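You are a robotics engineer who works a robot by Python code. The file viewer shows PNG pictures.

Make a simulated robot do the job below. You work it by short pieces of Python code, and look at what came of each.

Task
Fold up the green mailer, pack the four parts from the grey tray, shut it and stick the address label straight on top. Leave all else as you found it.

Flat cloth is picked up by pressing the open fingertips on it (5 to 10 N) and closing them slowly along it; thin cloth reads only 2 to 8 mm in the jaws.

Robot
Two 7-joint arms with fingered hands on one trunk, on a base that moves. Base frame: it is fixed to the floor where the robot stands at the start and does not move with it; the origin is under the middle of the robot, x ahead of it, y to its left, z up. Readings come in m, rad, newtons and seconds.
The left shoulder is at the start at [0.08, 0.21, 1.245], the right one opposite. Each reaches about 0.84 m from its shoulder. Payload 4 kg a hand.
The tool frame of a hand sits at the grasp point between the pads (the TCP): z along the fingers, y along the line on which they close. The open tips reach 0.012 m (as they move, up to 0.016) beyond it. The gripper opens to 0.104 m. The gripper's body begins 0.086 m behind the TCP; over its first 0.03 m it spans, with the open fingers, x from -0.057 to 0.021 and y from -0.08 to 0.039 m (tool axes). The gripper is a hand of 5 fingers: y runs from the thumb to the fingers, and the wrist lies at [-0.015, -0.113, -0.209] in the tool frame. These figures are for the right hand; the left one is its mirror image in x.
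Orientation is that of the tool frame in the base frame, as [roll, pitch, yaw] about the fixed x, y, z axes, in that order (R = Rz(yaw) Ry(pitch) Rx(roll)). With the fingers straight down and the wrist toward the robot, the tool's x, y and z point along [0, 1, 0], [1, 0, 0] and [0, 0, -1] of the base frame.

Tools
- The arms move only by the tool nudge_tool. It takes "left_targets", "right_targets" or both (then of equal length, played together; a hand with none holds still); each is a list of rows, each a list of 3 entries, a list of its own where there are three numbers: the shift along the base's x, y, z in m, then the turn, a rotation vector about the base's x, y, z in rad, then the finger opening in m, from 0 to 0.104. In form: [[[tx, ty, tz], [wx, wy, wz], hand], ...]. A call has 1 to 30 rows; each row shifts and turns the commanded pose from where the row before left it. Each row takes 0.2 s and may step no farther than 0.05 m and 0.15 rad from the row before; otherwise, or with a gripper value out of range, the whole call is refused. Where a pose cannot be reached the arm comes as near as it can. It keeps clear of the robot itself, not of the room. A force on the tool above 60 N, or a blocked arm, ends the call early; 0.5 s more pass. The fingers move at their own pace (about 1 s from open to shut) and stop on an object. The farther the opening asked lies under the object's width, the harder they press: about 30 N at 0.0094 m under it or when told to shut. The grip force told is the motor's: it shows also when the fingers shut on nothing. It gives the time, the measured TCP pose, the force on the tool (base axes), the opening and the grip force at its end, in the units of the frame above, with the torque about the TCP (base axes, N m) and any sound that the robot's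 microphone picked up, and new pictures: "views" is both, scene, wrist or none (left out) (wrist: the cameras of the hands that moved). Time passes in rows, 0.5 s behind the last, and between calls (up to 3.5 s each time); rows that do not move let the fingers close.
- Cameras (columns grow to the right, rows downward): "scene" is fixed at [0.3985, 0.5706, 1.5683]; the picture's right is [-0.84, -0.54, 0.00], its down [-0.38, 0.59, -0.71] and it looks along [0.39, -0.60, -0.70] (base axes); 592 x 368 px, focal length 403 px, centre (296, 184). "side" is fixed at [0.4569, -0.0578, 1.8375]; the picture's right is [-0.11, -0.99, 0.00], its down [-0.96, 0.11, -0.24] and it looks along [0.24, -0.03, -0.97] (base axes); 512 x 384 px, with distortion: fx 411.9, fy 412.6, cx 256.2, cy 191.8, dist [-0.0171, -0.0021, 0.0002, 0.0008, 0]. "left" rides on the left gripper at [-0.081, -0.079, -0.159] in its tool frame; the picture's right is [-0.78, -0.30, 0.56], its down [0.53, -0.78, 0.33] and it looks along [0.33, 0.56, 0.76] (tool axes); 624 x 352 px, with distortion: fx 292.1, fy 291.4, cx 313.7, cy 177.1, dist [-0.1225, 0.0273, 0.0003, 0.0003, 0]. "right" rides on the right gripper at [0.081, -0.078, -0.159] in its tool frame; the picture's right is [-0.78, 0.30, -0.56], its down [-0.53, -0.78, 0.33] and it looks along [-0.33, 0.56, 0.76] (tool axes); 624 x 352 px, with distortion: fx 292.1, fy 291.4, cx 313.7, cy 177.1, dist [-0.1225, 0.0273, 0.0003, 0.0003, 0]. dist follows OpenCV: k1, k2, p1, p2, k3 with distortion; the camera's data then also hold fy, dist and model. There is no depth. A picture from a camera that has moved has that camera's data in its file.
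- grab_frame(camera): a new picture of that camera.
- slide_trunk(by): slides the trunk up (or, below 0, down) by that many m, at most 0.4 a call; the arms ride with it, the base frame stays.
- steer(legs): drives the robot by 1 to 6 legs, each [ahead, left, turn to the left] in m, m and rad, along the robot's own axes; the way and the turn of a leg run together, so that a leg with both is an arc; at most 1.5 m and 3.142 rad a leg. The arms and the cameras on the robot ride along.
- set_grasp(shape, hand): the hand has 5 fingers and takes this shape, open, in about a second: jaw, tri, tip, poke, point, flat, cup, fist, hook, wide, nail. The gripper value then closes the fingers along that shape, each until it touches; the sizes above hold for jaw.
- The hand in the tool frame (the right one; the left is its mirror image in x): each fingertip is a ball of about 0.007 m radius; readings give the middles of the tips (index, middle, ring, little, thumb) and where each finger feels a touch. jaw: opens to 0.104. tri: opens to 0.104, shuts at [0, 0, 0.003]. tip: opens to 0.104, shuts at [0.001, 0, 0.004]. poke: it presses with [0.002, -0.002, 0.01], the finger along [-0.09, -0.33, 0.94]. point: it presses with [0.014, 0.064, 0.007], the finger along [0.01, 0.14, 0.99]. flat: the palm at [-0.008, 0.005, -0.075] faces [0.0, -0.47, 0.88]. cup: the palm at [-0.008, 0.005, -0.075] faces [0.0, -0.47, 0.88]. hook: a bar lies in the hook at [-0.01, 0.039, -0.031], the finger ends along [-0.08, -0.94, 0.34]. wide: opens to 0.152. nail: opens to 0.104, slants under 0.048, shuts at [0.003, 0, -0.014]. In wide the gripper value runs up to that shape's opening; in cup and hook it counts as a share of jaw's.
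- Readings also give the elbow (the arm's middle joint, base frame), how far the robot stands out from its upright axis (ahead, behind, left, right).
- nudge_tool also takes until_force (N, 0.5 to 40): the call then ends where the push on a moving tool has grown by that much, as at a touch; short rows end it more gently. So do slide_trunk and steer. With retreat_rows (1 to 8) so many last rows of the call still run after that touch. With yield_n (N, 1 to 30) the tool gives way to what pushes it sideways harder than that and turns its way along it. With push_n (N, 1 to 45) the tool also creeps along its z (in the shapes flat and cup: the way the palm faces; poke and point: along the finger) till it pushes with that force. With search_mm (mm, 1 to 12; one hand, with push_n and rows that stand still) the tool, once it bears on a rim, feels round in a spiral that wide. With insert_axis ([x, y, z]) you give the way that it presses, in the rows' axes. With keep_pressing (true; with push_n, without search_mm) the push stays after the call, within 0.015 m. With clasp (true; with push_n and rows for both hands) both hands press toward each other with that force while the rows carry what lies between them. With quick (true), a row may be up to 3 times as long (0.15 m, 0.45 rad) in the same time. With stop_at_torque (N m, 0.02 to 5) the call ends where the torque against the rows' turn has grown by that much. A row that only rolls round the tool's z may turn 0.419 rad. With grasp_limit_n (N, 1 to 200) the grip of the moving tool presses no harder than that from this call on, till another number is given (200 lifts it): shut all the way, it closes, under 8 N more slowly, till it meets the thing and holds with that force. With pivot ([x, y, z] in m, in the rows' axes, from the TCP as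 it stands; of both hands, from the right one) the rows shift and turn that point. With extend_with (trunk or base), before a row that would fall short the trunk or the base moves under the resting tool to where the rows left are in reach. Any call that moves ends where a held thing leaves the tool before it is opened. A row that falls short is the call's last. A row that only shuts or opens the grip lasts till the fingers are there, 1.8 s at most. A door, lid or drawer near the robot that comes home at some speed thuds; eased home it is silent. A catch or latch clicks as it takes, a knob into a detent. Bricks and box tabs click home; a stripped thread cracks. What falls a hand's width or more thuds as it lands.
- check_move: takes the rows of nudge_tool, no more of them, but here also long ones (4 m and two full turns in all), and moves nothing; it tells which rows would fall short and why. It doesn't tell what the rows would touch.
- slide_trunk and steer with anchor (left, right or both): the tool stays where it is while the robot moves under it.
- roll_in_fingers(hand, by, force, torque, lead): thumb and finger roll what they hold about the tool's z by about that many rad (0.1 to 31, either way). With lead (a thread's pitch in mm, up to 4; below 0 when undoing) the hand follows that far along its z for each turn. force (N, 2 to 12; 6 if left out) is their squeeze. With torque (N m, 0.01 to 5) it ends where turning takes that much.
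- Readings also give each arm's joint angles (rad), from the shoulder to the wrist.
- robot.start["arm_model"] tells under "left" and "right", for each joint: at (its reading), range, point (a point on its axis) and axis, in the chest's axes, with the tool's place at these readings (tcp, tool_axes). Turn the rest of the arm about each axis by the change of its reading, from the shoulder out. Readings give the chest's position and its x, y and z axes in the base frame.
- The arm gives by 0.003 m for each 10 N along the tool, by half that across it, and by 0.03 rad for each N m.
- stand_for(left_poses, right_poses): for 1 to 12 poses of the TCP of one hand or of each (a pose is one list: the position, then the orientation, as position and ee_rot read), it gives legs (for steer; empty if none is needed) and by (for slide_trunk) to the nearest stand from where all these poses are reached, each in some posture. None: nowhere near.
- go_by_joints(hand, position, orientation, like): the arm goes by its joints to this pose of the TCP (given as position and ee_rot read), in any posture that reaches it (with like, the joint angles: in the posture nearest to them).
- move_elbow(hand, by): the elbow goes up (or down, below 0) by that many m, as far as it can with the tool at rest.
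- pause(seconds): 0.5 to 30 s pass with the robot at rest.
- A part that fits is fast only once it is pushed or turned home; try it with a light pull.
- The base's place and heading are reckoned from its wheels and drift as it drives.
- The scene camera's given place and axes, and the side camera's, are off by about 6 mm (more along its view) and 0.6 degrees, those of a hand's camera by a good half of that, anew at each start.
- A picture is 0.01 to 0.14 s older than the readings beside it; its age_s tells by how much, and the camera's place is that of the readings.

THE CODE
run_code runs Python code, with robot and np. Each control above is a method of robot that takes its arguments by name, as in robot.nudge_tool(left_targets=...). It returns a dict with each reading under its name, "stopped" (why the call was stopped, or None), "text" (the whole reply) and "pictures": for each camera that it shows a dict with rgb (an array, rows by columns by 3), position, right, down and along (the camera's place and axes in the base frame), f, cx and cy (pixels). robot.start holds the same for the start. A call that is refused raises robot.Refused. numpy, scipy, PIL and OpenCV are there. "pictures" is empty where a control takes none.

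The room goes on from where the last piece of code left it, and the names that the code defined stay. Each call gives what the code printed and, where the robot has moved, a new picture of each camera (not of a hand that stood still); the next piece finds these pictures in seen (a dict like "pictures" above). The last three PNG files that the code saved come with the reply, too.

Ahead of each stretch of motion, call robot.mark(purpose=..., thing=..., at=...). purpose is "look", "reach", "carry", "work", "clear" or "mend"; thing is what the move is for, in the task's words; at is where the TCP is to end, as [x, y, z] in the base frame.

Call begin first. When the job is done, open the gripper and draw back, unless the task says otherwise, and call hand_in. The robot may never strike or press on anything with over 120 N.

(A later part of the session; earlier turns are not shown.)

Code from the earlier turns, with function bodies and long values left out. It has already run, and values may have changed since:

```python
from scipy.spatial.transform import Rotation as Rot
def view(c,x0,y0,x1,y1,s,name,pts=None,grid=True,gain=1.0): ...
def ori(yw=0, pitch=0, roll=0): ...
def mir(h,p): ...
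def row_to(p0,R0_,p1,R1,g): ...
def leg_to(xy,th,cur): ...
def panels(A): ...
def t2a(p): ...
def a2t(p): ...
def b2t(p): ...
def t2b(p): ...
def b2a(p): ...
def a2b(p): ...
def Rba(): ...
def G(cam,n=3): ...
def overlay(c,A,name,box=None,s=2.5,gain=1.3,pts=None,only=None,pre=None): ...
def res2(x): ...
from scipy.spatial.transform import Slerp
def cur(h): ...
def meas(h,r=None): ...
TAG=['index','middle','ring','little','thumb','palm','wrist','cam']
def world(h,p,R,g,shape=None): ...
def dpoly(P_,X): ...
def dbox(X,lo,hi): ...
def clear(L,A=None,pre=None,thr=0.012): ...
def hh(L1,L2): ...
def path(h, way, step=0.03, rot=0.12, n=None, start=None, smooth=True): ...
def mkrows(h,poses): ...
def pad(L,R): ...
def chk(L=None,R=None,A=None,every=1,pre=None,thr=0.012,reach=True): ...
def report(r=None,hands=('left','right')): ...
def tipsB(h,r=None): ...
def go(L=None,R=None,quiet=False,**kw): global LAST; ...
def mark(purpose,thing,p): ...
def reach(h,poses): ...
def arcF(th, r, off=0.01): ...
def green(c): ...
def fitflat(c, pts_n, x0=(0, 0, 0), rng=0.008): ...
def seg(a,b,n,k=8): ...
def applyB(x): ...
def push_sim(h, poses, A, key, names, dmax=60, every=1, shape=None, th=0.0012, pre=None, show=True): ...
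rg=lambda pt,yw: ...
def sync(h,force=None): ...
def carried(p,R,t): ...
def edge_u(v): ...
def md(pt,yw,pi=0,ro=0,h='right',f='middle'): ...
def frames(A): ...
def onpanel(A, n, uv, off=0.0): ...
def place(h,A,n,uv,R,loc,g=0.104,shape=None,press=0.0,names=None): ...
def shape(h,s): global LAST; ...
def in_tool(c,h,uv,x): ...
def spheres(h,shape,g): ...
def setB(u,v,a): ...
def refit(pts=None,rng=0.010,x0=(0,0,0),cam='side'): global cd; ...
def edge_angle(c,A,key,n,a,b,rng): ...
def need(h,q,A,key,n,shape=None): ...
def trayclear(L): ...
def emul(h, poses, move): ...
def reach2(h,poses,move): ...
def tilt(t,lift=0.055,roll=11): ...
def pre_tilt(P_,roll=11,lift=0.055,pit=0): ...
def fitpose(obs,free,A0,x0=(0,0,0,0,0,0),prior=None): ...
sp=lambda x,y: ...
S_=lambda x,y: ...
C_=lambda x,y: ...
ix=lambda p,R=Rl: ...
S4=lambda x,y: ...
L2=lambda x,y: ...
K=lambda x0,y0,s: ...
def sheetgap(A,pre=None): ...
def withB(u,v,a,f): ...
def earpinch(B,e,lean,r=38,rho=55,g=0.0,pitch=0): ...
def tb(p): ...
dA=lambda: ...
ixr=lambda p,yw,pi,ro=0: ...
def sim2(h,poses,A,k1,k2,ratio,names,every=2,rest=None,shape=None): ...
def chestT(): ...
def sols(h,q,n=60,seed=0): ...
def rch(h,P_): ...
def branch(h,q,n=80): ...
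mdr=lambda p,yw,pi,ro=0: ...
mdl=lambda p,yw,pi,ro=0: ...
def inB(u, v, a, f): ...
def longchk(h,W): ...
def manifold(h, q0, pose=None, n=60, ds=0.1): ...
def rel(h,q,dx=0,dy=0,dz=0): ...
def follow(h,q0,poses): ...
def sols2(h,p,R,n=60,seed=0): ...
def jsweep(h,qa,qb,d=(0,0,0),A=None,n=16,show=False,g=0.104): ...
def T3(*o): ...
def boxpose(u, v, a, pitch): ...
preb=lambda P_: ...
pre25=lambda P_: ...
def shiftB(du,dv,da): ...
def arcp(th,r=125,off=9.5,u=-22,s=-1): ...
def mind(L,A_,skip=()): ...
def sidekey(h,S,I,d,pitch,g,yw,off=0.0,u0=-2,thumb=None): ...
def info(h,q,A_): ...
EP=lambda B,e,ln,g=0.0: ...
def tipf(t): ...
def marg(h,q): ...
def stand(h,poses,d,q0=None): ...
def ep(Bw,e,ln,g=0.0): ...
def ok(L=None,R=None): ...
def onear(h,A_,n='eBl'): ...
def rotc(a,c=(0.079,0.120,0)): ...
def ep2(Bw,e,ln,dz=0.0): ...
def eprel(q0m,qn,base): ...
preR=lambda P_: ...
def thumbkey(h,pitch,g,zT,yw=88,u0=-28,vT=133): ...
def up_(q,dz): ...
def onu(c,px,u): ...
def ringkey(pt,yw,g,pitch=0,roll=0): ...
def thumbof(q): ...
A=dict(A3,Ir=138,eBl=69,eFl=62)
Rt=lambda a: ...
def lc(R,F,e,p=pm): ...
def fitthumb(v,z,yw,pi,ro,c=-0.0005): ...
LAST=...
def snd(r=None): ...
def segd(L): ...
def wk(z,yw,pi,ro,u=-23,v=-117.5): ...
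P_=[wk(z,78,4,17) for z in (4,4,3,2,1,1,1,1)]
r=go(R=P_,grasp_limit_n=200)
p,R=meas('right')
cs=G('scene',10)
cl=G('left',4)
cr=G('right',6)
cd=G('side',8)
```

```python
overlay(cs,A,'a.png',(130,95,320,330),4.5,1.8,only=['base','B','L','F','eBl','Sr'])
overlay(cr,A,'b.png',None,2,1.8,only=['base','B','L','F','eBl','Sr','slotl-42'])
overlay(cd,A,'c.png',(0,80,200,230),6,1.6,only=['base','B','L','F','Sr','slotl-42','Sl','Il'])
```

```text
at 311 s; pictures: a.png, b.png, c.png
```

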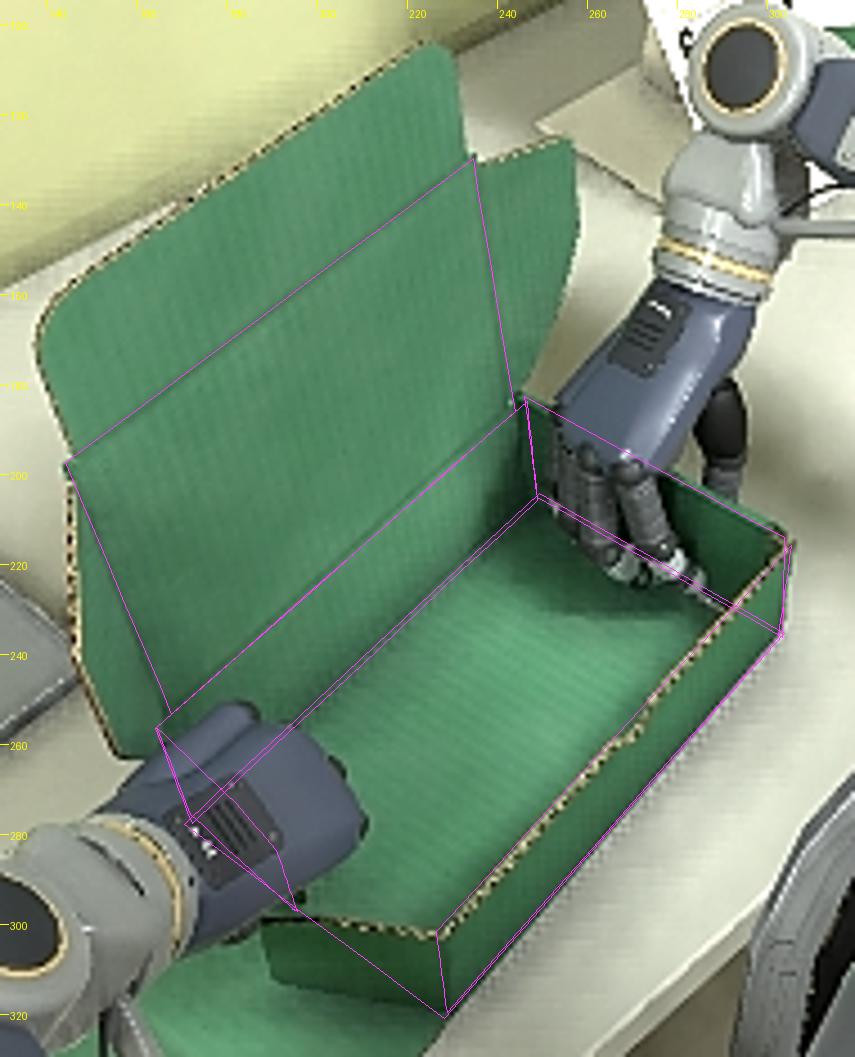

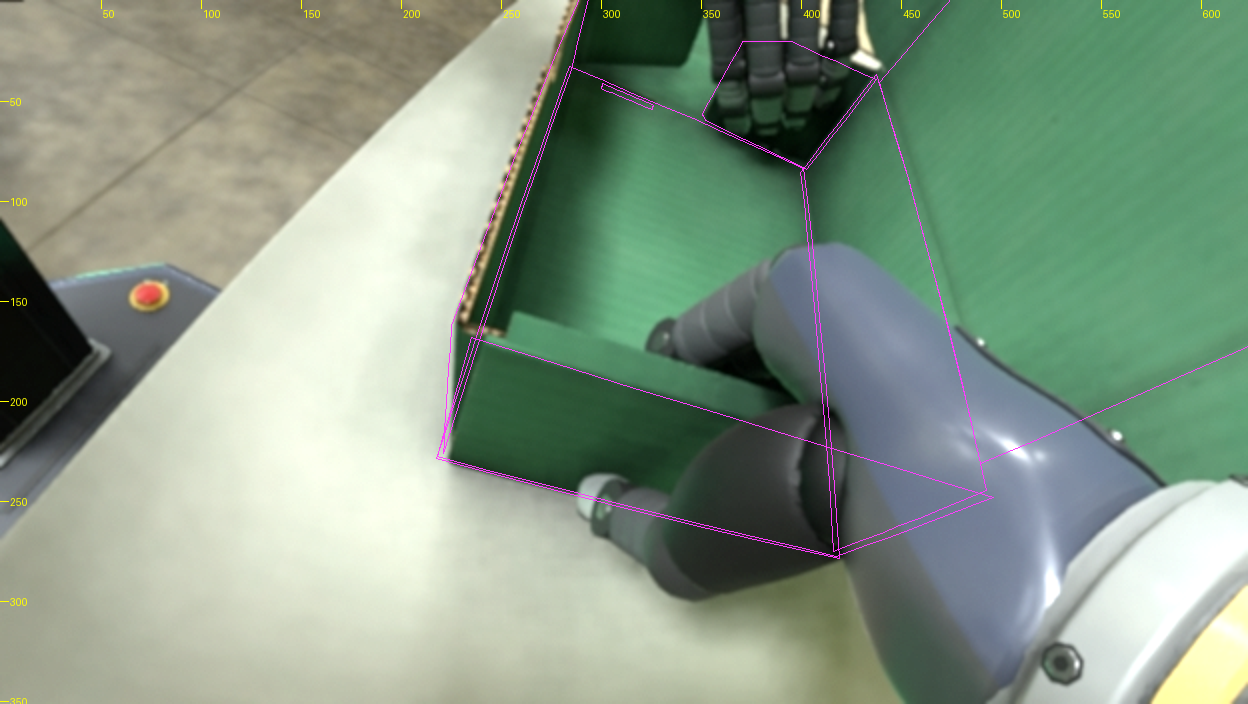

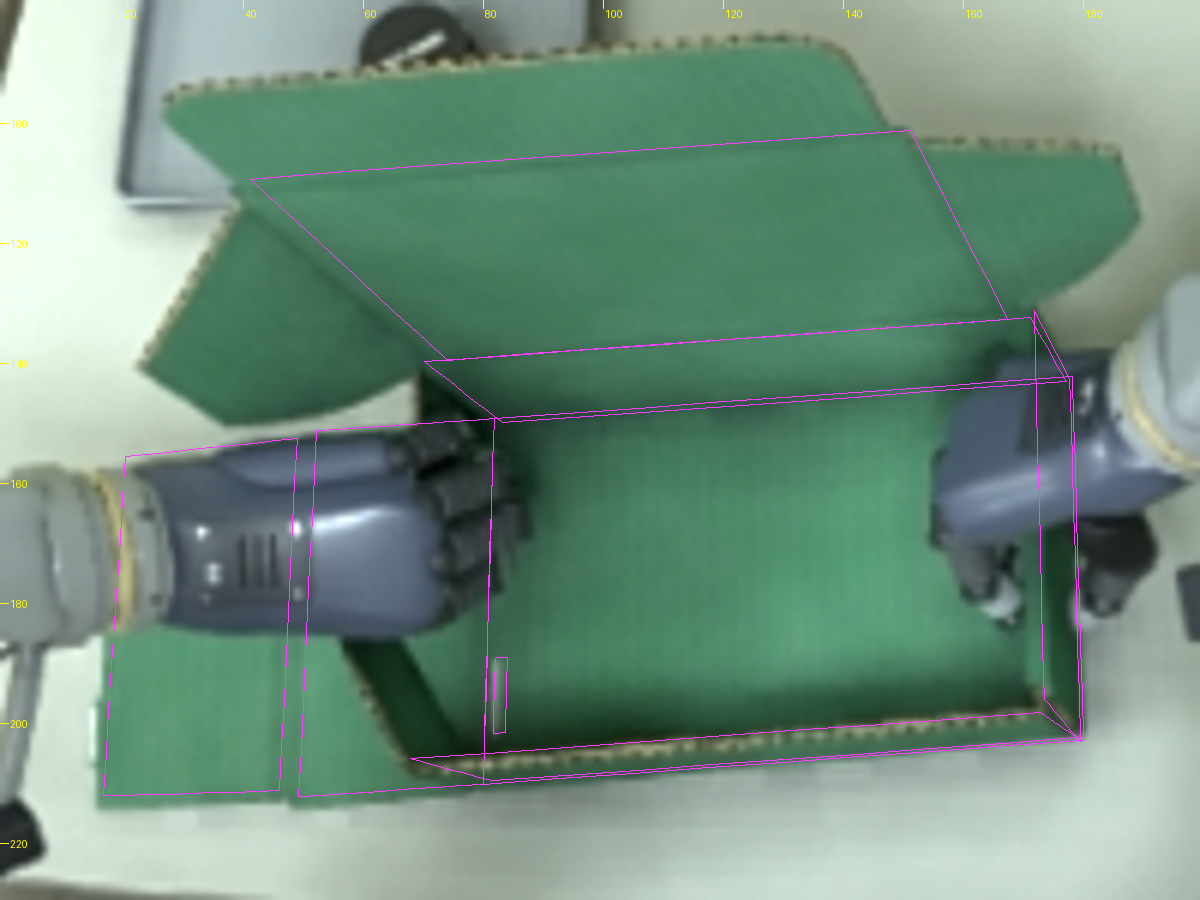

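```python
R7=Rot.from_rotvec(np.radians([-2.0,0,2.2])).as_matrix()@ori(78,4,17)
w7=lambda z,u=-23,v=-117: (np.array([u,v,z])/1000,R7,0.0)
def ftop():
    p,R=meas('right'); T=[None if t is None else np.round((p+R@np.array(t))*1000,1) for t in LAST['right_touch']]
    print('touch',T,'torque',np.round(Rba().T@np.array(LAST['right_torque']),2),snd())
mark('work','green mailer: press the right wall top down till its tabs click',w7(13)[0])
r=go(R=[w7(z) for z in (7,12,14,14)]); ftop()
r=go(R=[w7(z) for z in (14,14,14,11,8,5,2,0,0,0)],grasp_limit_n=6); ftop()
cs=G('scene',6); cr=G('right',6)
view(cr,220,145,300,245,10,'a.png',gain=2.0)
view(cs,270,195,315,245,20,'b.png',gain=2.0)
```

```text
t 311.4 stopped None {'left_touch': [[-0.0046, 0.0036, 0.0042], [0.0128, 0.001, 0.0034], [0.0267, -0.0024, -0.0011], [0.042, -0.0021, -0.0127], [0.0023, -0.0002, 0.0033]], 'right_touch': [[0.0079, 0.0017, 0.0025], [-0.0113, 0.0056, 0.002], [-0.0287, 0.0084, -0.0013], [-0.0487, 0.0166, -0.0727], [0.0031, -0.0069, 0.0021]]}
  left p [ 25.1 122.5  16.1] err [-1.5 -1.1  5.5] 0.1deg F [-0.4 -1.3 23.7] gap 0.0 grip 29.9 elbow z 0.27
  right p [ -23.5 -115.5   18.6] err [-0.5  1.5  4.6] 1.6deg F [-1.   3.2  3.3] gap 0.0085 grip 30.1 elbow z 0.19
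touch [array([ -31.4, -112.6,   18.3]), array([ -12.4, -111.4,   13.8]), array([   5.5, -111.3,   12.4]), array([  44.3, -111. ,   76.2]), array([ -28. , -121.8,   17.1])] torque [-0.35 -0.55  0.45] []
t 313.5 stopped None {'left_mean force': [2.74, -1.28, 21.52], 'left_touch': [[-0.0049, 0.0041, 0.0053], [0.0118, 0.0004, 0.0034], [0.0267, -0.0024, -0.0006], [0.0417, -0.0015, -0.0127], [0.0028, 0.0002, 0.0033]], 'right_mean force': [-3.72, 0.58, 24.12], 'right_touch': [[0.0053, 0.0015, 0.0028], None, [-0.0305, 0.0115, 0.0068], [-0.0489, 0.016, -0.0743], [0.002, -0.0079, 0.003]]}
  left p [ 24.9 122.8  16.1] err [-1.7 -0.8  5.5] 0.2deg F [ 2.6 -2.5 22.8] gap 0.0 grip 30.1 elbow z 0.27
  right p [ -22.9 -115.6   13.5] err [ 0.1  1.4 13.5] 3.1deg F [-3.3  0.9 23.9] gap 0.0099 grip 5.8 elbow z 0.19
touch [array([ -28.4, -113.2,   12.1]), None, array([   6.7, -108.1,    0.1]), array([  43.5, -112.4,   74.7]), array([ -26.7, -122.9,   10.7])] torque [-0.32 -1.42  0.38] []
at 314 s; pictures: scene, right, side, a.png, b.png
```

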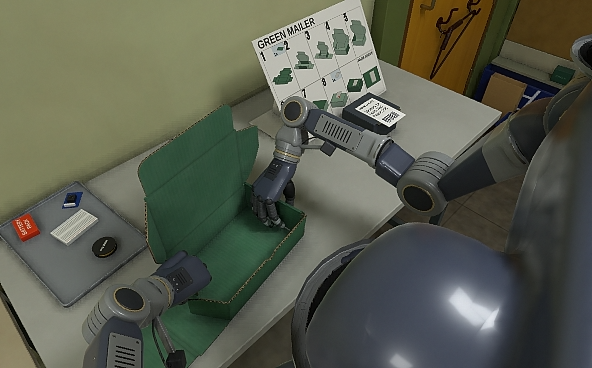

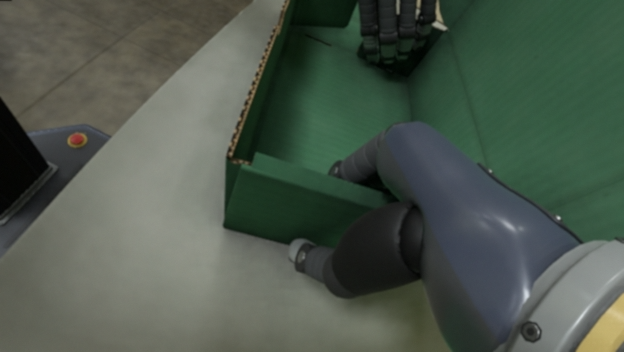

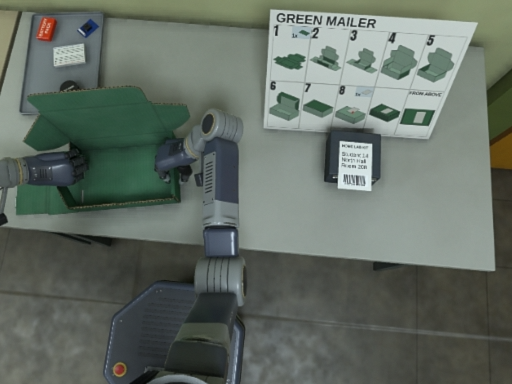

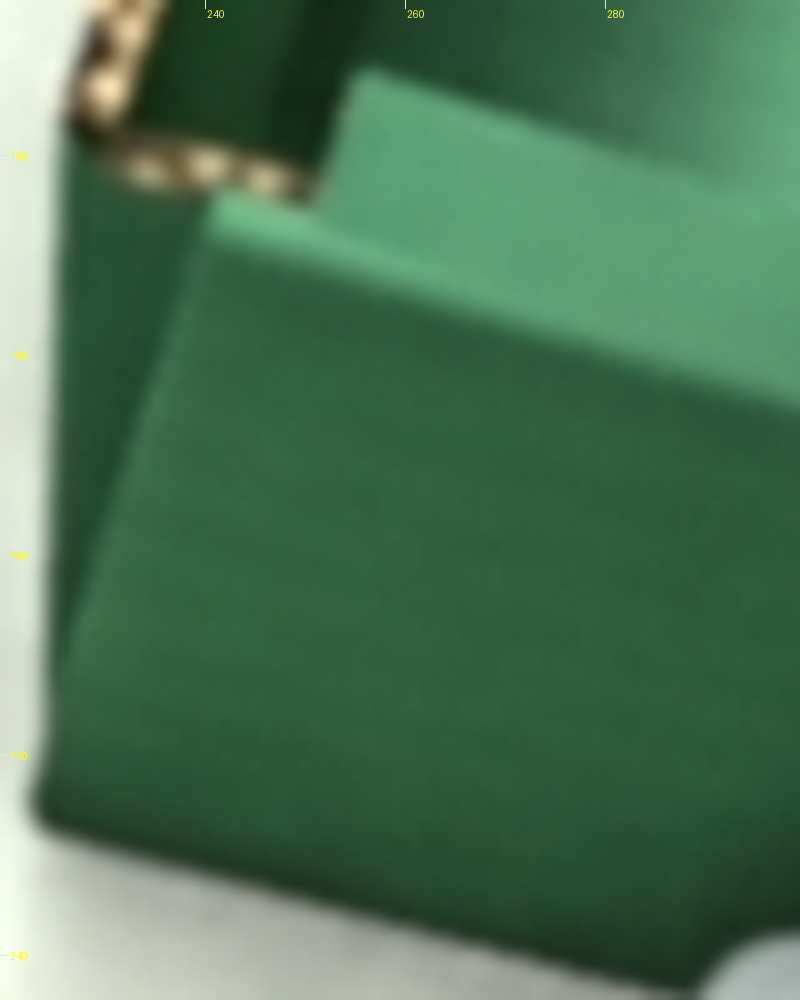

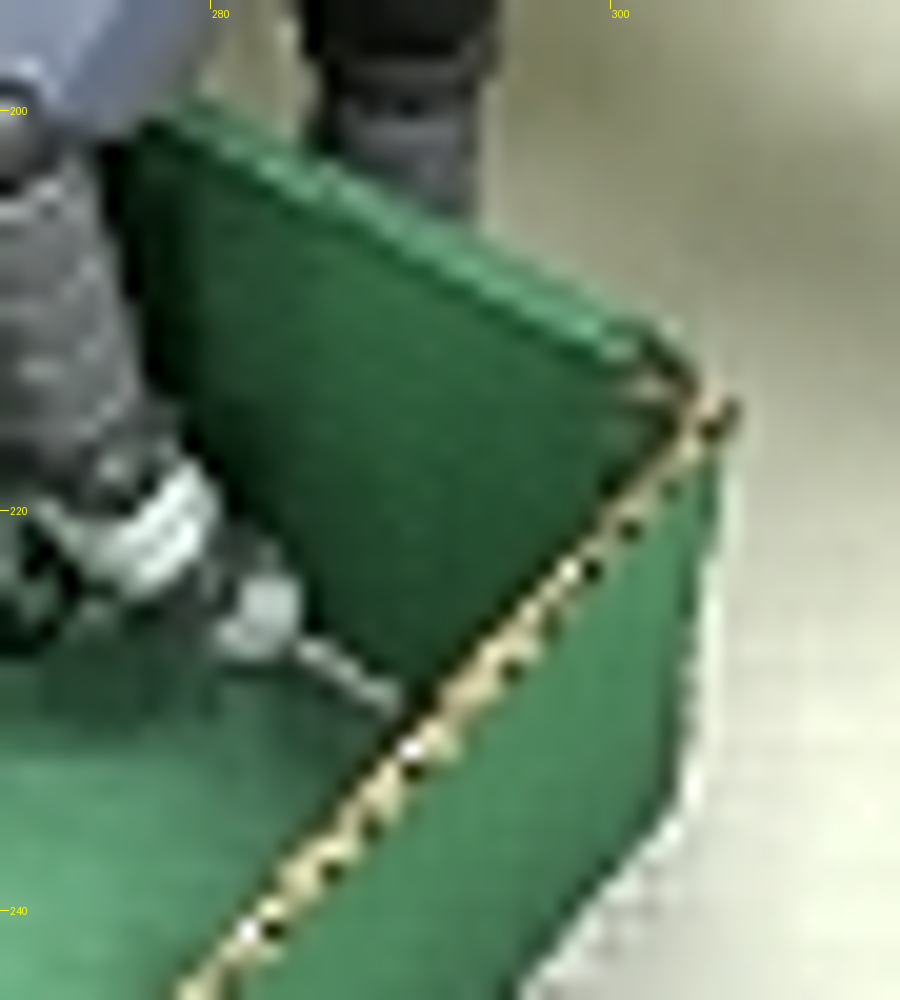

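```python
mark('work','green mailer: check whether the right wall tabs hold',np.array([-23,-111,26])/1000)
q=(np.array([-23,-111,26])/1000,R7,0.022)
P_=[w7(8),w7(15),(np.array([-23,-114,21])/1000,R7,0.016),q,q,q,q]
ok(R=P_)
r=go(R=P_); ftop(); print(np.round(tipsB('right')*1000))
cs=G('scene',6); cr=G('right',6)
view(cr,200,120,400,270,6,'a.png',gain=2.0)
view(cs,240,175,315,245,14,'b.png',gain=2.0)
```

```text
t 316.0 stopped None {'left_mean force': [-0.5, -0.65, 23.45], 'left_touch': [[-0.0053, 0.0046, 0.0046], [0.0118, 0.0014, 0.0033], [0.0268, -0.0017, -0.0007], [0.042, -0.0028, -0.0128], [0.0019, 0.0006, 0.0027]], 'right_mean force': [0.29, 0.38, -0.02], 'right_touch': [None, None, [-0.0288, 0.0126, 0.0019], [-0.0432, 0.0157, -0.0114], None]}
  left p [ 24.4 121.2  15.7] err [-2.3 -2.4  5.1] 0.3deg F [-0.2 -1.9 24.1] gap 0.0 grip 30.8 elbow z 0.27
  right p [ -24.  -111.5   25.9] err [-1.  -0.5 -0.1] 0.1deg F [0.5 1.  0.6] gap 0.0203 grip 0.1 elbow z 0.19
touch [None, None, array([   4.9, -103.3,   16.3]), array([  22.7, -103.5,   25. ]), None] torque [0.04 0.01 0.04] []
[[ -29.  -93.   24.]
 [ -12.  -96.   20.]
 [   5.  -97.   19.]
 [  23. -100.   26.]
 [ -29. -131.   23.]]
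at 316 s; pictures: scene, right, side, a.png, b.png
```

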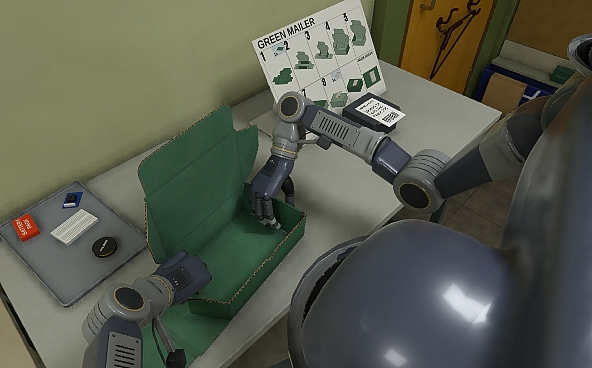

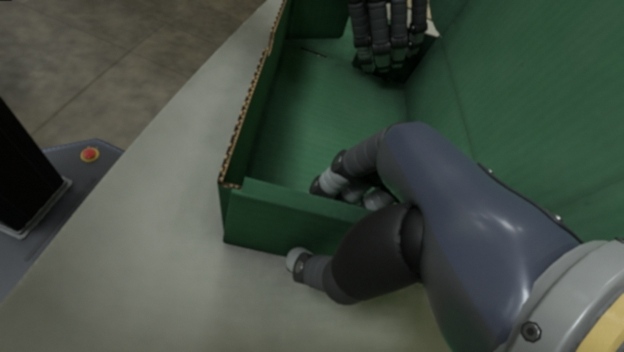

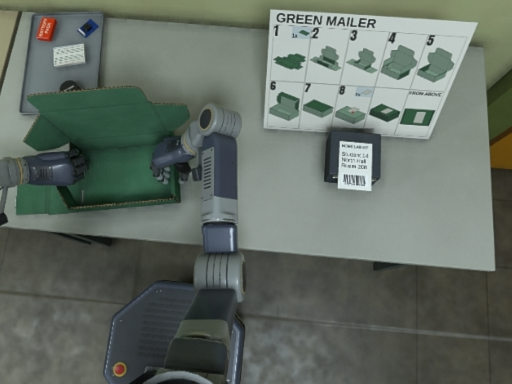

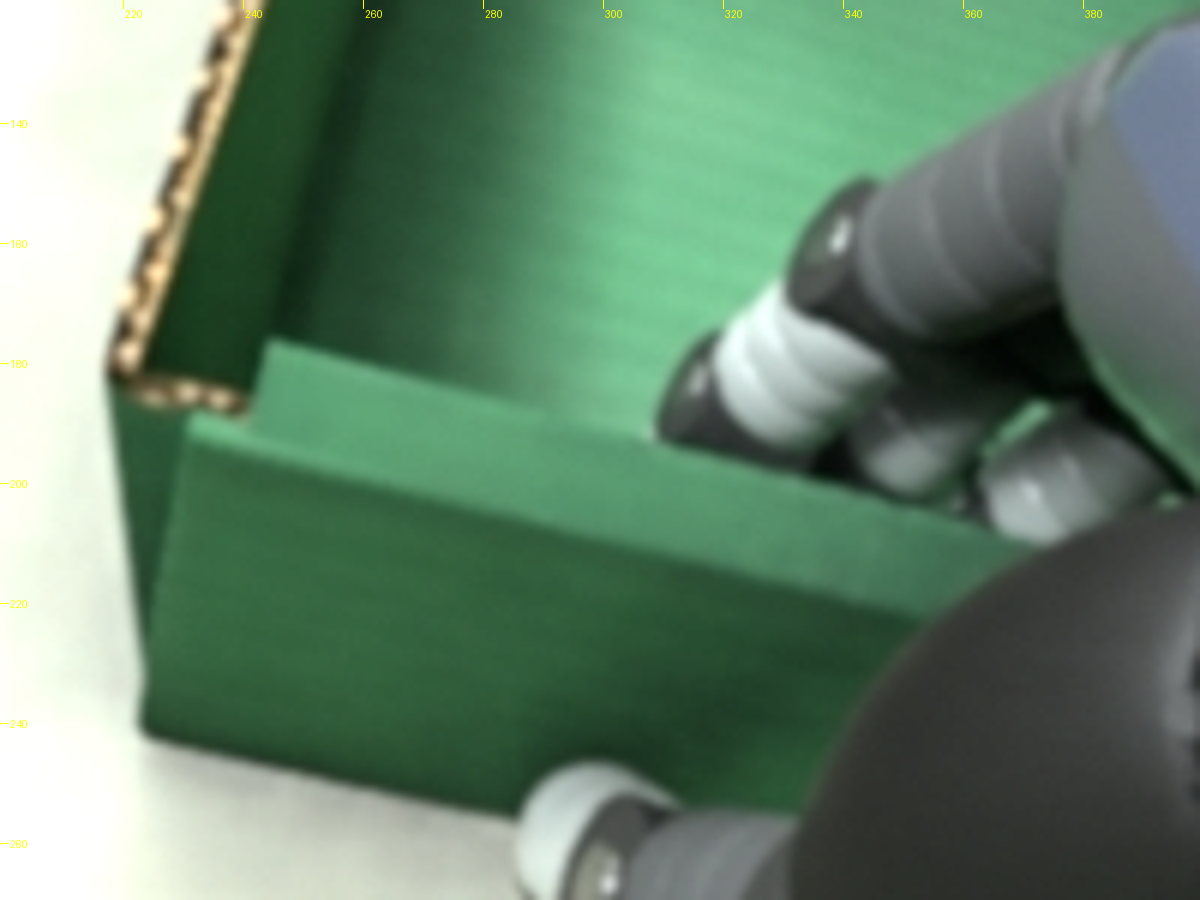

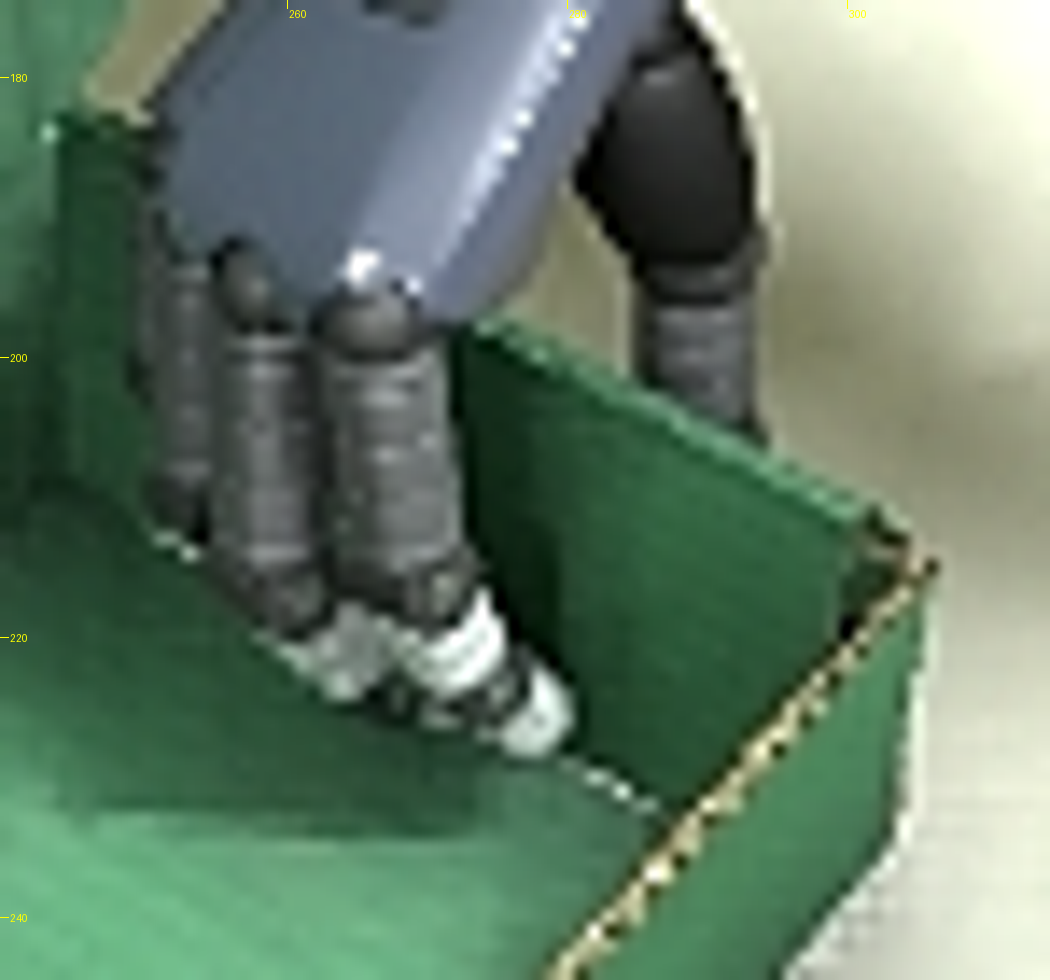

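```python
print(TAG)
A.update(F=84.5)
print(cur('left')[0]*1000, np.round(cur('left')[1],2))
for u,yw,ro in((3,86,3),(0,86,5),(5,88,0)):
    q=wk(22,yw,0,ro,u=u); print(u,yw,ro,rch('right',path('right',[q]))[:80],clear(world('right',*q),A,thr=0.015))
```

```text
['index', 'middle', 'ring', 'little', 'thumb', 'palm', 'wrist', 'cam']
[ 26.6459 123.5894  10.6083] [[ 0.85 -0.21  0.48]
 [-0.15 -0.98 -0.16]
 [ 0.5   0.07 -0.86]]
3 86 3 every row is in reach {'table': 'middle 12', 'base': 'middle 10', 'B': 'little 13', 'L': 'palm 10', 'eFr': 'thumb 2', 'eBr': 'little -2', 'Dr': 'palm 12', 'Sr': 'thumb -5', 'Pr': 'thumb 7', 'Ir': 'little -4'}
0 86 5 every row is in reach {'table': 'middle 12', 'base': 'middle 10', 'B': 'little 14', 'L': 'palm 11', 'eFr': 'thumb -0', 'eBr': 'little -2', 'Dr': 'palm 12', 'Sr': 'thumb -5', 'Pr': 'thumb 7', 'Ir': 'little -4'}
5 88 0 every row is in reach {'table': 'thumb 13', 'base': 'thumb 11', 'B': 'little 15', 'L': 'palm 13', 'eFr': 'index 2', 'eBr': 'thumb -2', 'Dr': 'palm 15', 'Sr': 'thumb -5', 'Pr': 'thumb 7', 'Ir': 'little -3'}
at 316 s; pictures: scene, side
```

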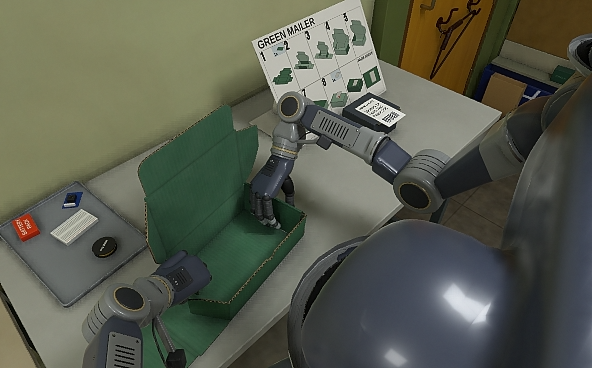

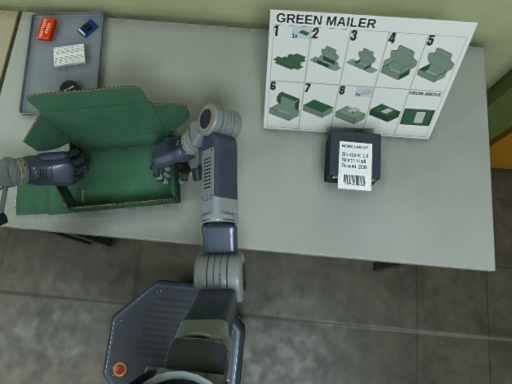

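```python
qR=wk(21,87,0,2,u=3,v=-118)
P_=path('right',[(np.array([-8,-113,25])/1000,ori(84,0,8),0.02),(qR[0]+[0,0.002,0.001],qR[1],0.014)],step=0.012,rot=0.06)+[qR]*3
ok(R=P_); print(len(P_))
mark('work','green mailer: press the right inner wall out against the ears',qR[0])
r=go(R=P_,grasp_limit_n=14); ftop(); print(np.round(tipsB('right')*1000))
cs=G('scene',6); cr=G('right',6)
overlay(cr,A,'a.png',(150,100,450,300),4,1.8,only=['F','Sr','Pr','base'])
view(cs,240,175,315,245,14,'b.png',gain=2.0)
```

```text
8
t 318.1 stopped None {'left_mean force': [-0.53, -0.58, 23.93], 'left_touch': [[-0.0041, 0.0037, 0.004], [0.0122, 0.0009, 0.003], [0.0278, -0.0018, -0.0011], [0.0416, -0.0035, -0.013], [0.0017, 0.0006, 0.0031]], 'right_mean force': [-1.75, -1.23, -0.1], 'right_touch': [[0.0047, 0.0048, 0.0033], [-0.0124, 0.0058, 0.0032], None, [-0.0427, 0.0079, -0.0126], [0.0009, -0.0036, 0.0015]]}
  left p [ 24.5 121.   15.6] err [-2.2 -2.6  5. ] 0.3deg F [ 0.8 -0.6 23.4] gap 0.0 grip 29.9 elbow z 0.27
  right p [   1.1 -117.8   21.6] err [-1.9  0.2  0.6] 0.5deg F [-1.8  0.2  0.7] gap 0.0111 grip 13.9 elbow z 0.19
touch [array([  -3.5, -112.7,   18.5]), array([  13.6, -112.6,   17.9]), None, array([  44.6, -112.1,   32.4]), array([  -0. , -121.3,   20.1])] torque [-0.02  0.03  0.1 ] []
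[[  -3. -108.   19.]
 [  12. -107.   18.]
 [  29. -103.   21.]
 [  45. -107.   32.]
 [   0. -127.   20.]]
at 318 s; pictures: scene, right, side, a.png, b.png
```

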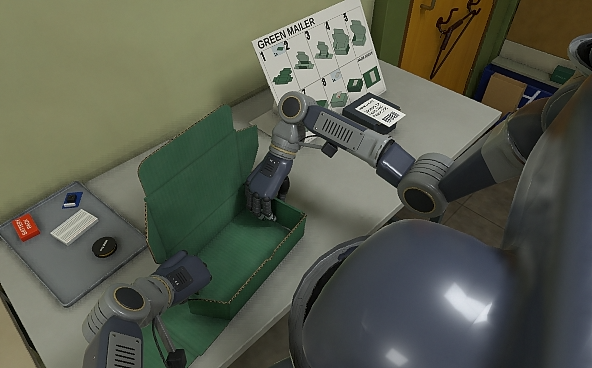

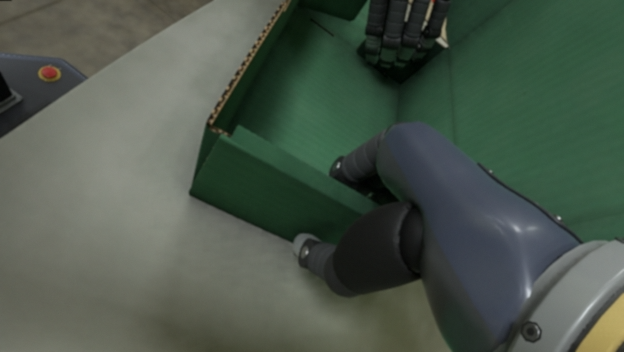

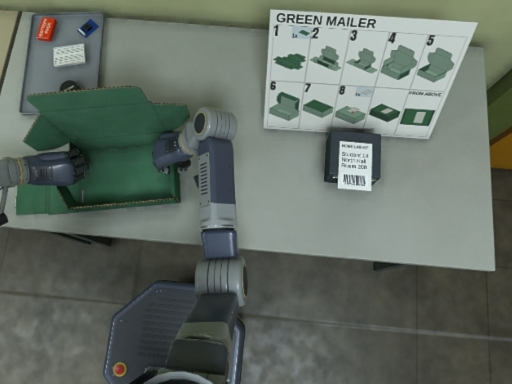

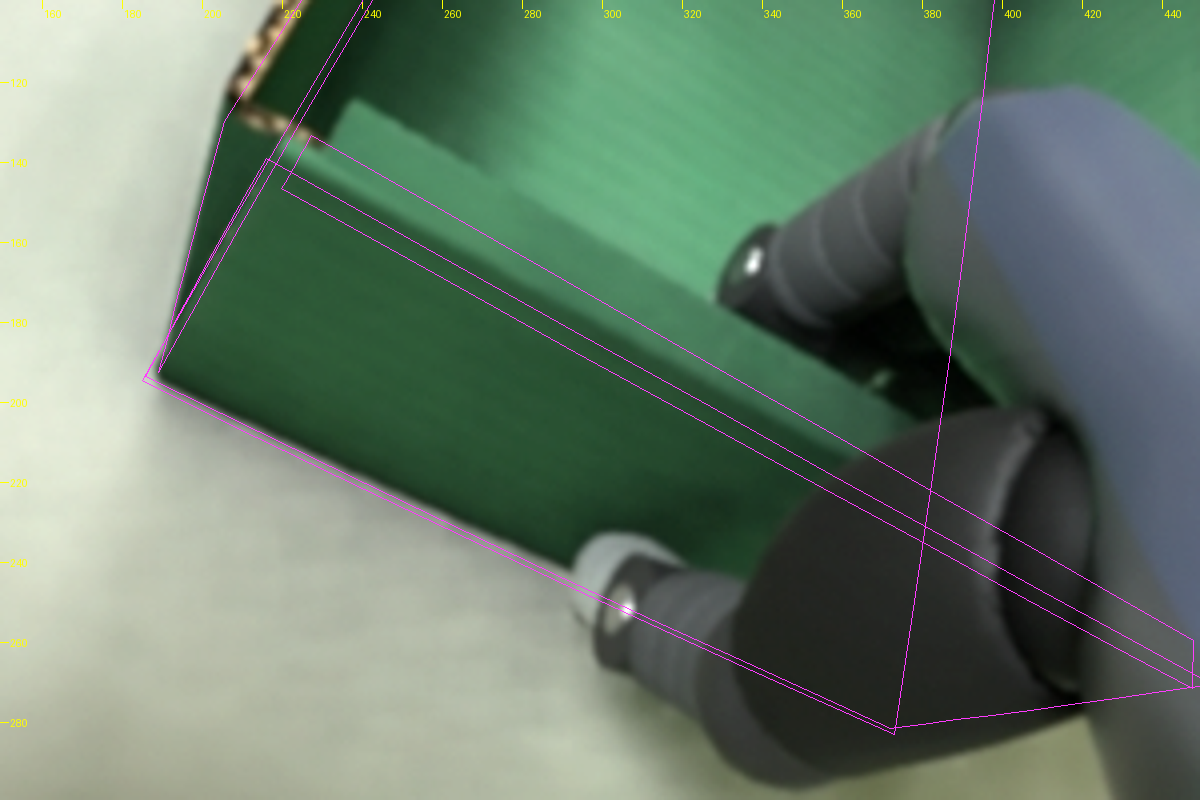

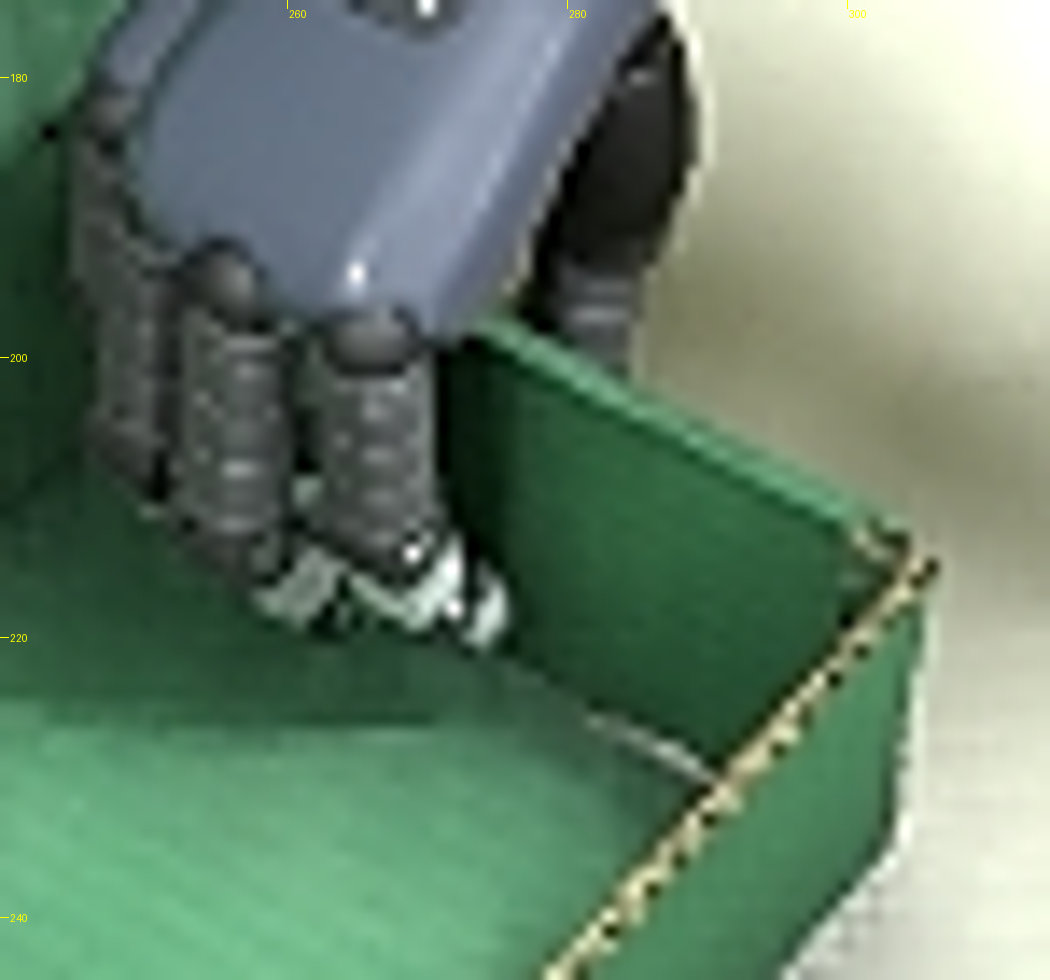

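```python
def topkey(h,pt,yw,pi,g,ro=0):
    R=ori(yw,pi,ro); x=0.006 if h=='right' else -0.006
    return (np.array(pt)/1000-R@[x,0.007+g/2,0.004],R,g)
A.update(F=84.5,B=91)
LR=world('right',*meas('right'),0.011)
for yw,pi,g in((-10,22,0.026),(-20,22,0.026),(-30,22,0.028),(-20,28,0.024),(0,25,0.024)):
    q=topkey('left',(-52,-116,82),yw,pi,g); L=world('left',*q)
    th=q[0]+q[1]@[0,-0.009-g/2,0.002]
    print(yw,pi,g,np.round(q[0]*1000),'thumb',np.round(th*1000),hh(L,LR),clear(L,A,thr=0.01))
pl,Rl=meas('left')
for dz,du,dv in((20,0,0),(40,0,0),(60,-3,-3),(80,-10,-10),(100,-20,-30)):
    print(dz,clear(world('left',pl+np.array([du,dv,dz])/1000,Rl,0.022),A,thr=0.012))
```

```text
-10 22 0.026 [ -71. -107.   78.] thumb [ -90. -103.   68.] middle-palm 15 {'F': 'thumb -4', 'eFr': 'index 3', 'Sr': 'index 3', 'Pr': 'index 3', 'Ir': 'index 2'}
-20 22 0.026 [ -69. -104.   78.] thumb [-87. -97.  68.] middle-palm 12 {'F': 'thumb -6', 'eFr': 'index 3', 'Sr': 'index 3', 'Pr': 'index 3', 'Ir': 'index 2'}
-30 22 0.028 [ -67. -100.   78.] thumb [-85. -90.  67.] ring-palm 9 {'F': 'thumb -9', 'eFr': 'index 3', 'Sr': 'index 3', 'Pr': 'index 3', 'Ir': 'index 2'}
-20 28 0.024 [ -67. -104.   77.] thumb [-84. -98.  65.] middle-palm 16 {'F': 'thumb -9', 'eFr': 'index 3', 'Sr': 'index 3', 'Pr': 'index 3', 'Ir': 'index 2'}
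0 25 0.024 [ -71. -110.   78.] thumb [ -89. -110.   67.] middle-palm 20 {'F': 'thumb -5', 'eFr': 'thumb -0', 'Sr': 'index 3', 'Pr': 'index 3', 'Ir': 'index 2'}
20 {'eBl': 'thumb 8', 'Dl': 'palm -2'}
40 {'eBl': 'thumb 8', 'Dl': 'palm -1'}
60 {'eBl': 'thumb 6', 'Dl': 'palm 3'}
80 {'Dl': 'palm 12'}
100 {}
at 318 s; pictures: none, as the robot has not moved
```

```python
pl,Rl=meas('left')
qT=topkey('left',(-50,-115,82),-10,22,0.026)
off=lambda q,du,dv,dz,g=None:(q[0]+np.array([du,dv,dz])/1000,q[1],q[2] if g is None else g)
sl=Slerp([0,1],Rot.from_matrix([Rl,qT[1]]))
P_=[(pl+[0,0,0.001],Rl,0.012),(pl+[-0.001,0,0.004],Rl,0.022)]
P_+=path('left',[(pl+np.array([-6,0,22])/1000,Rl,0.024),(pl+np.array([-13,0,48])/1000,Rl,0.024),(pl+np.array([-20,-4,76])/1000,sl(0.03).as_matrix(),0.024),(pl+np.array([-40,-45,98])/1000,sl(0.2).as_matrix(),0.026),(np.array([-65,-40,118])/1000,sl(0.75).as_matrix(),0.026),off(qT,-14,0,24)],step=0.03,rot=0.13,start=P_[-1])
ok(L=P_); print(len(P_))
for q in P_: print(np.round(q[0]*1000),clear(world('left',*q),A,thr=0.008),hh(world('left',*q),LR))
print(reach('left',P_))
```

```text
17
[ 24. 121.  17.] {'table': 'index 6', 'base': 'index 4', 'eFl': 'thumb -1', 'eBl': 'thumb 3', 'Dl': 'palm 4', 'Sl': 'thumb 4'} middle-middle 131
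[ 23. 121.  20.] {'base': 'index 7', 'eFl': 'thumb -0', 'eBl': 'thumb 8', 'Dl': 'palm 3', 'Sl': 'thumb 7'} middle-middle 128
[ 16. 121.  47.] {'eBl': 'thumb 8', 'Dl': 'palm 7'} middle-middle 131
[  9. 117.  73.] {'eBl': 'thumb 7'} middle-middle 136
[  1. 107.  93.] {} middle-palm 136
[ -8.  91. 105.] {} middle-palm 125
[-17.  73. 112.] {} middle-palm 113
[-24.  56. 114.] {} index-palm 102
[-31.  39. 115.] {} index-palm 90
[-38.  23. 116.] {} index-palm 78
[-45.   6. 116.] {} index-palm 67
[-52. -10. 117.] {} index-palm 58
[-59. -27. 117.] {} index-palm 49
[-66. -45. 116.] {} index-palm 42
[-72. -65. 112.] {} index-palm 37
[-77. -85. 107.] {} middle-palm 34
[ -83. -106.  102.] {} middle-palm 34
['every row is in reach']
at 318 s; pictures: scene, side
```

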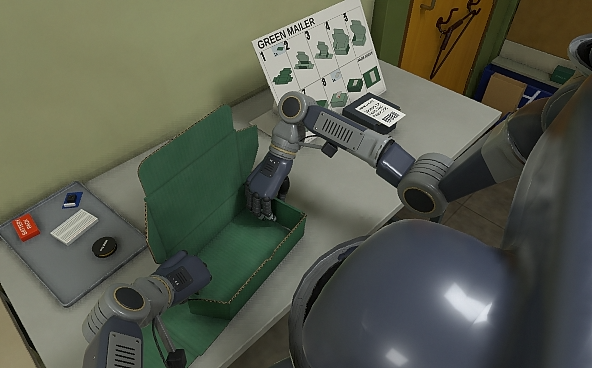

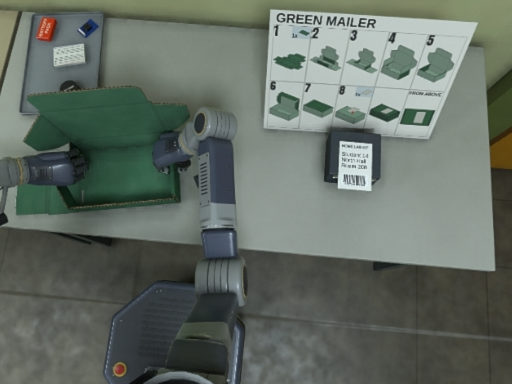

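```python
PL=P_
mark('reach','green mailer: top of the right wall',PL[-1][0])
r=go(L=PL[:11],until_force=None) if False else go(L=PL[:11]); print(snd())
cl=G('left',6)
overlay(cl,A,'a.png',None,2,1.8,only=['F','Sr','Pr','Ir','base','slotr-42','slotr42','B'])
print(np.round(t2b(cl['position'])*1000))
```

```text
t 320.9 stopped None {'right_touch': [[0.006, 0.0047, 0.0033], [-0.0106, 0.0059, 0.0034], None, [-0.0421, 0.0076, -0.0117], [0.0007, -0.0042, 0.0018]]}
  left p [-47.1   5.9 109.2] err [-1.9 -0.4 -7.1] 1.5deg F [ 1.  -0.6  0.2] gap 0.025 grip 0.1 elbow z 0.17
  right p [   3.  -117.8   21.9] err [0.  0.2 0.9] 0.4deg F [-0.9  0.4  1.5] gap 0.0107 grip 14.1 elbow z 0.19
[]
[-215.   33.  203.]
at 321 s; pictures: scene, left, side, a.png
```

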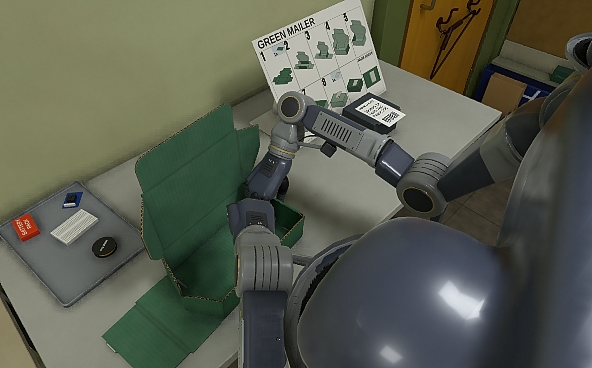

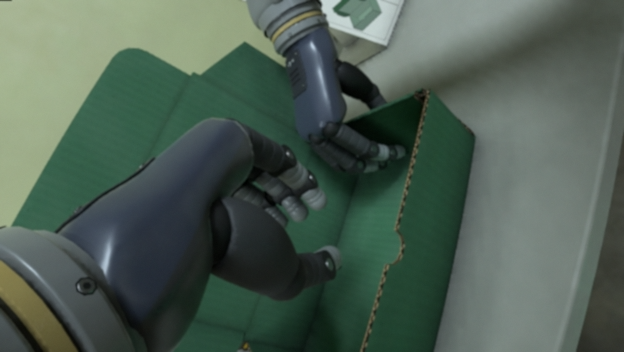

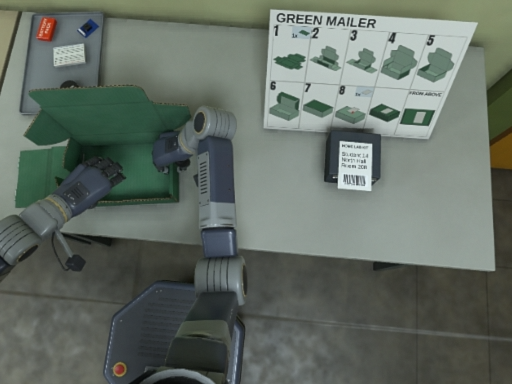

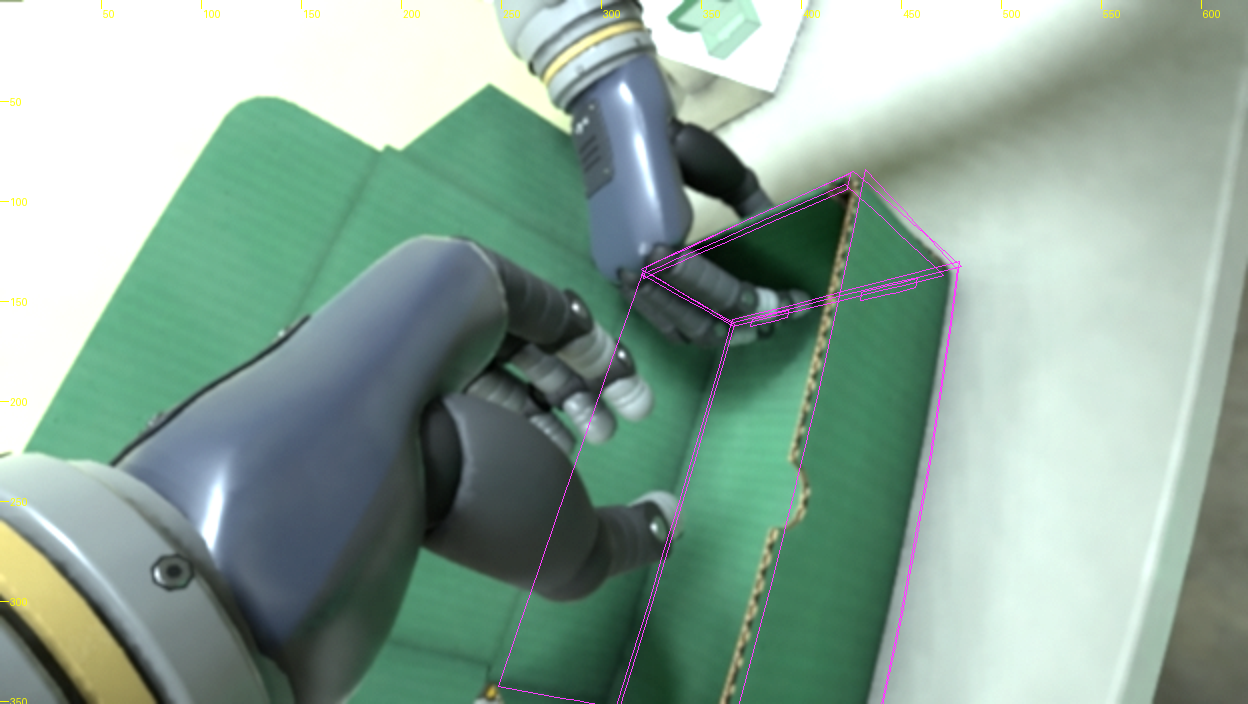

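```python
print(LAST['left_joint angles'])
ok(L=PL[11:])
r=go(L=PL[11:]+[PL[-1]]); print(snd()); print(LAST['left_joint angles'])
cl=G('left',6); cr=G('right',4)
overlay(cl,A,'a.png',(250,80,520,300),4.5,1.8,only=['F','Sr','Pr','Ir','base'])
overlay(cr,A,'b.png',(100,40,400,260),4,1.8,only=['F','Sr','Pr','base'],pts=b2t(tipsB('left')))
print(np.round(t2b(cl['position'])*1000)); print(np.round(tipsB('left')*1000))
```

```text
[1.482, 0.426, -2.056, 2.07, 0.173, -0.836, -0.08]
t 322.8 stopped None {'right_touch': [[0.0064, 0.0058, 0.0027], [-0.0101, 0.0061, 0.0028], None, [-0.0404, 0.0069, -0.0119], [0.0009, -0.004, 0.0017]]}
  left p [ -86.  -104.1   94.3] err [-3.3  1.5 -8. ] 1.4deg F [-0.4  0.4  0.5] gap 0.025 grip 0.0 elbow z 0.14
  right p [   3.1 -116.8   21.7] err [0.1 1.2 0.7] 0.4deg F [-0.6 -0.2  1.8] gap 0.0108 grip 14.3 elbow z 0.19
[]
[1.232, -0.187, -2.138, 1.768, -0.932, -1.159, 0.913]
[-230. -159.  212.]
[[ -67. -114.   98.]
 [ -64.  -97.   98.]
 [ -63.  -81.  101.]
 [ -63.  -65.  113.]
 [-104. -101.   85.]]
at 323 s; pictures: scene, left, side, a.png, b.png
```

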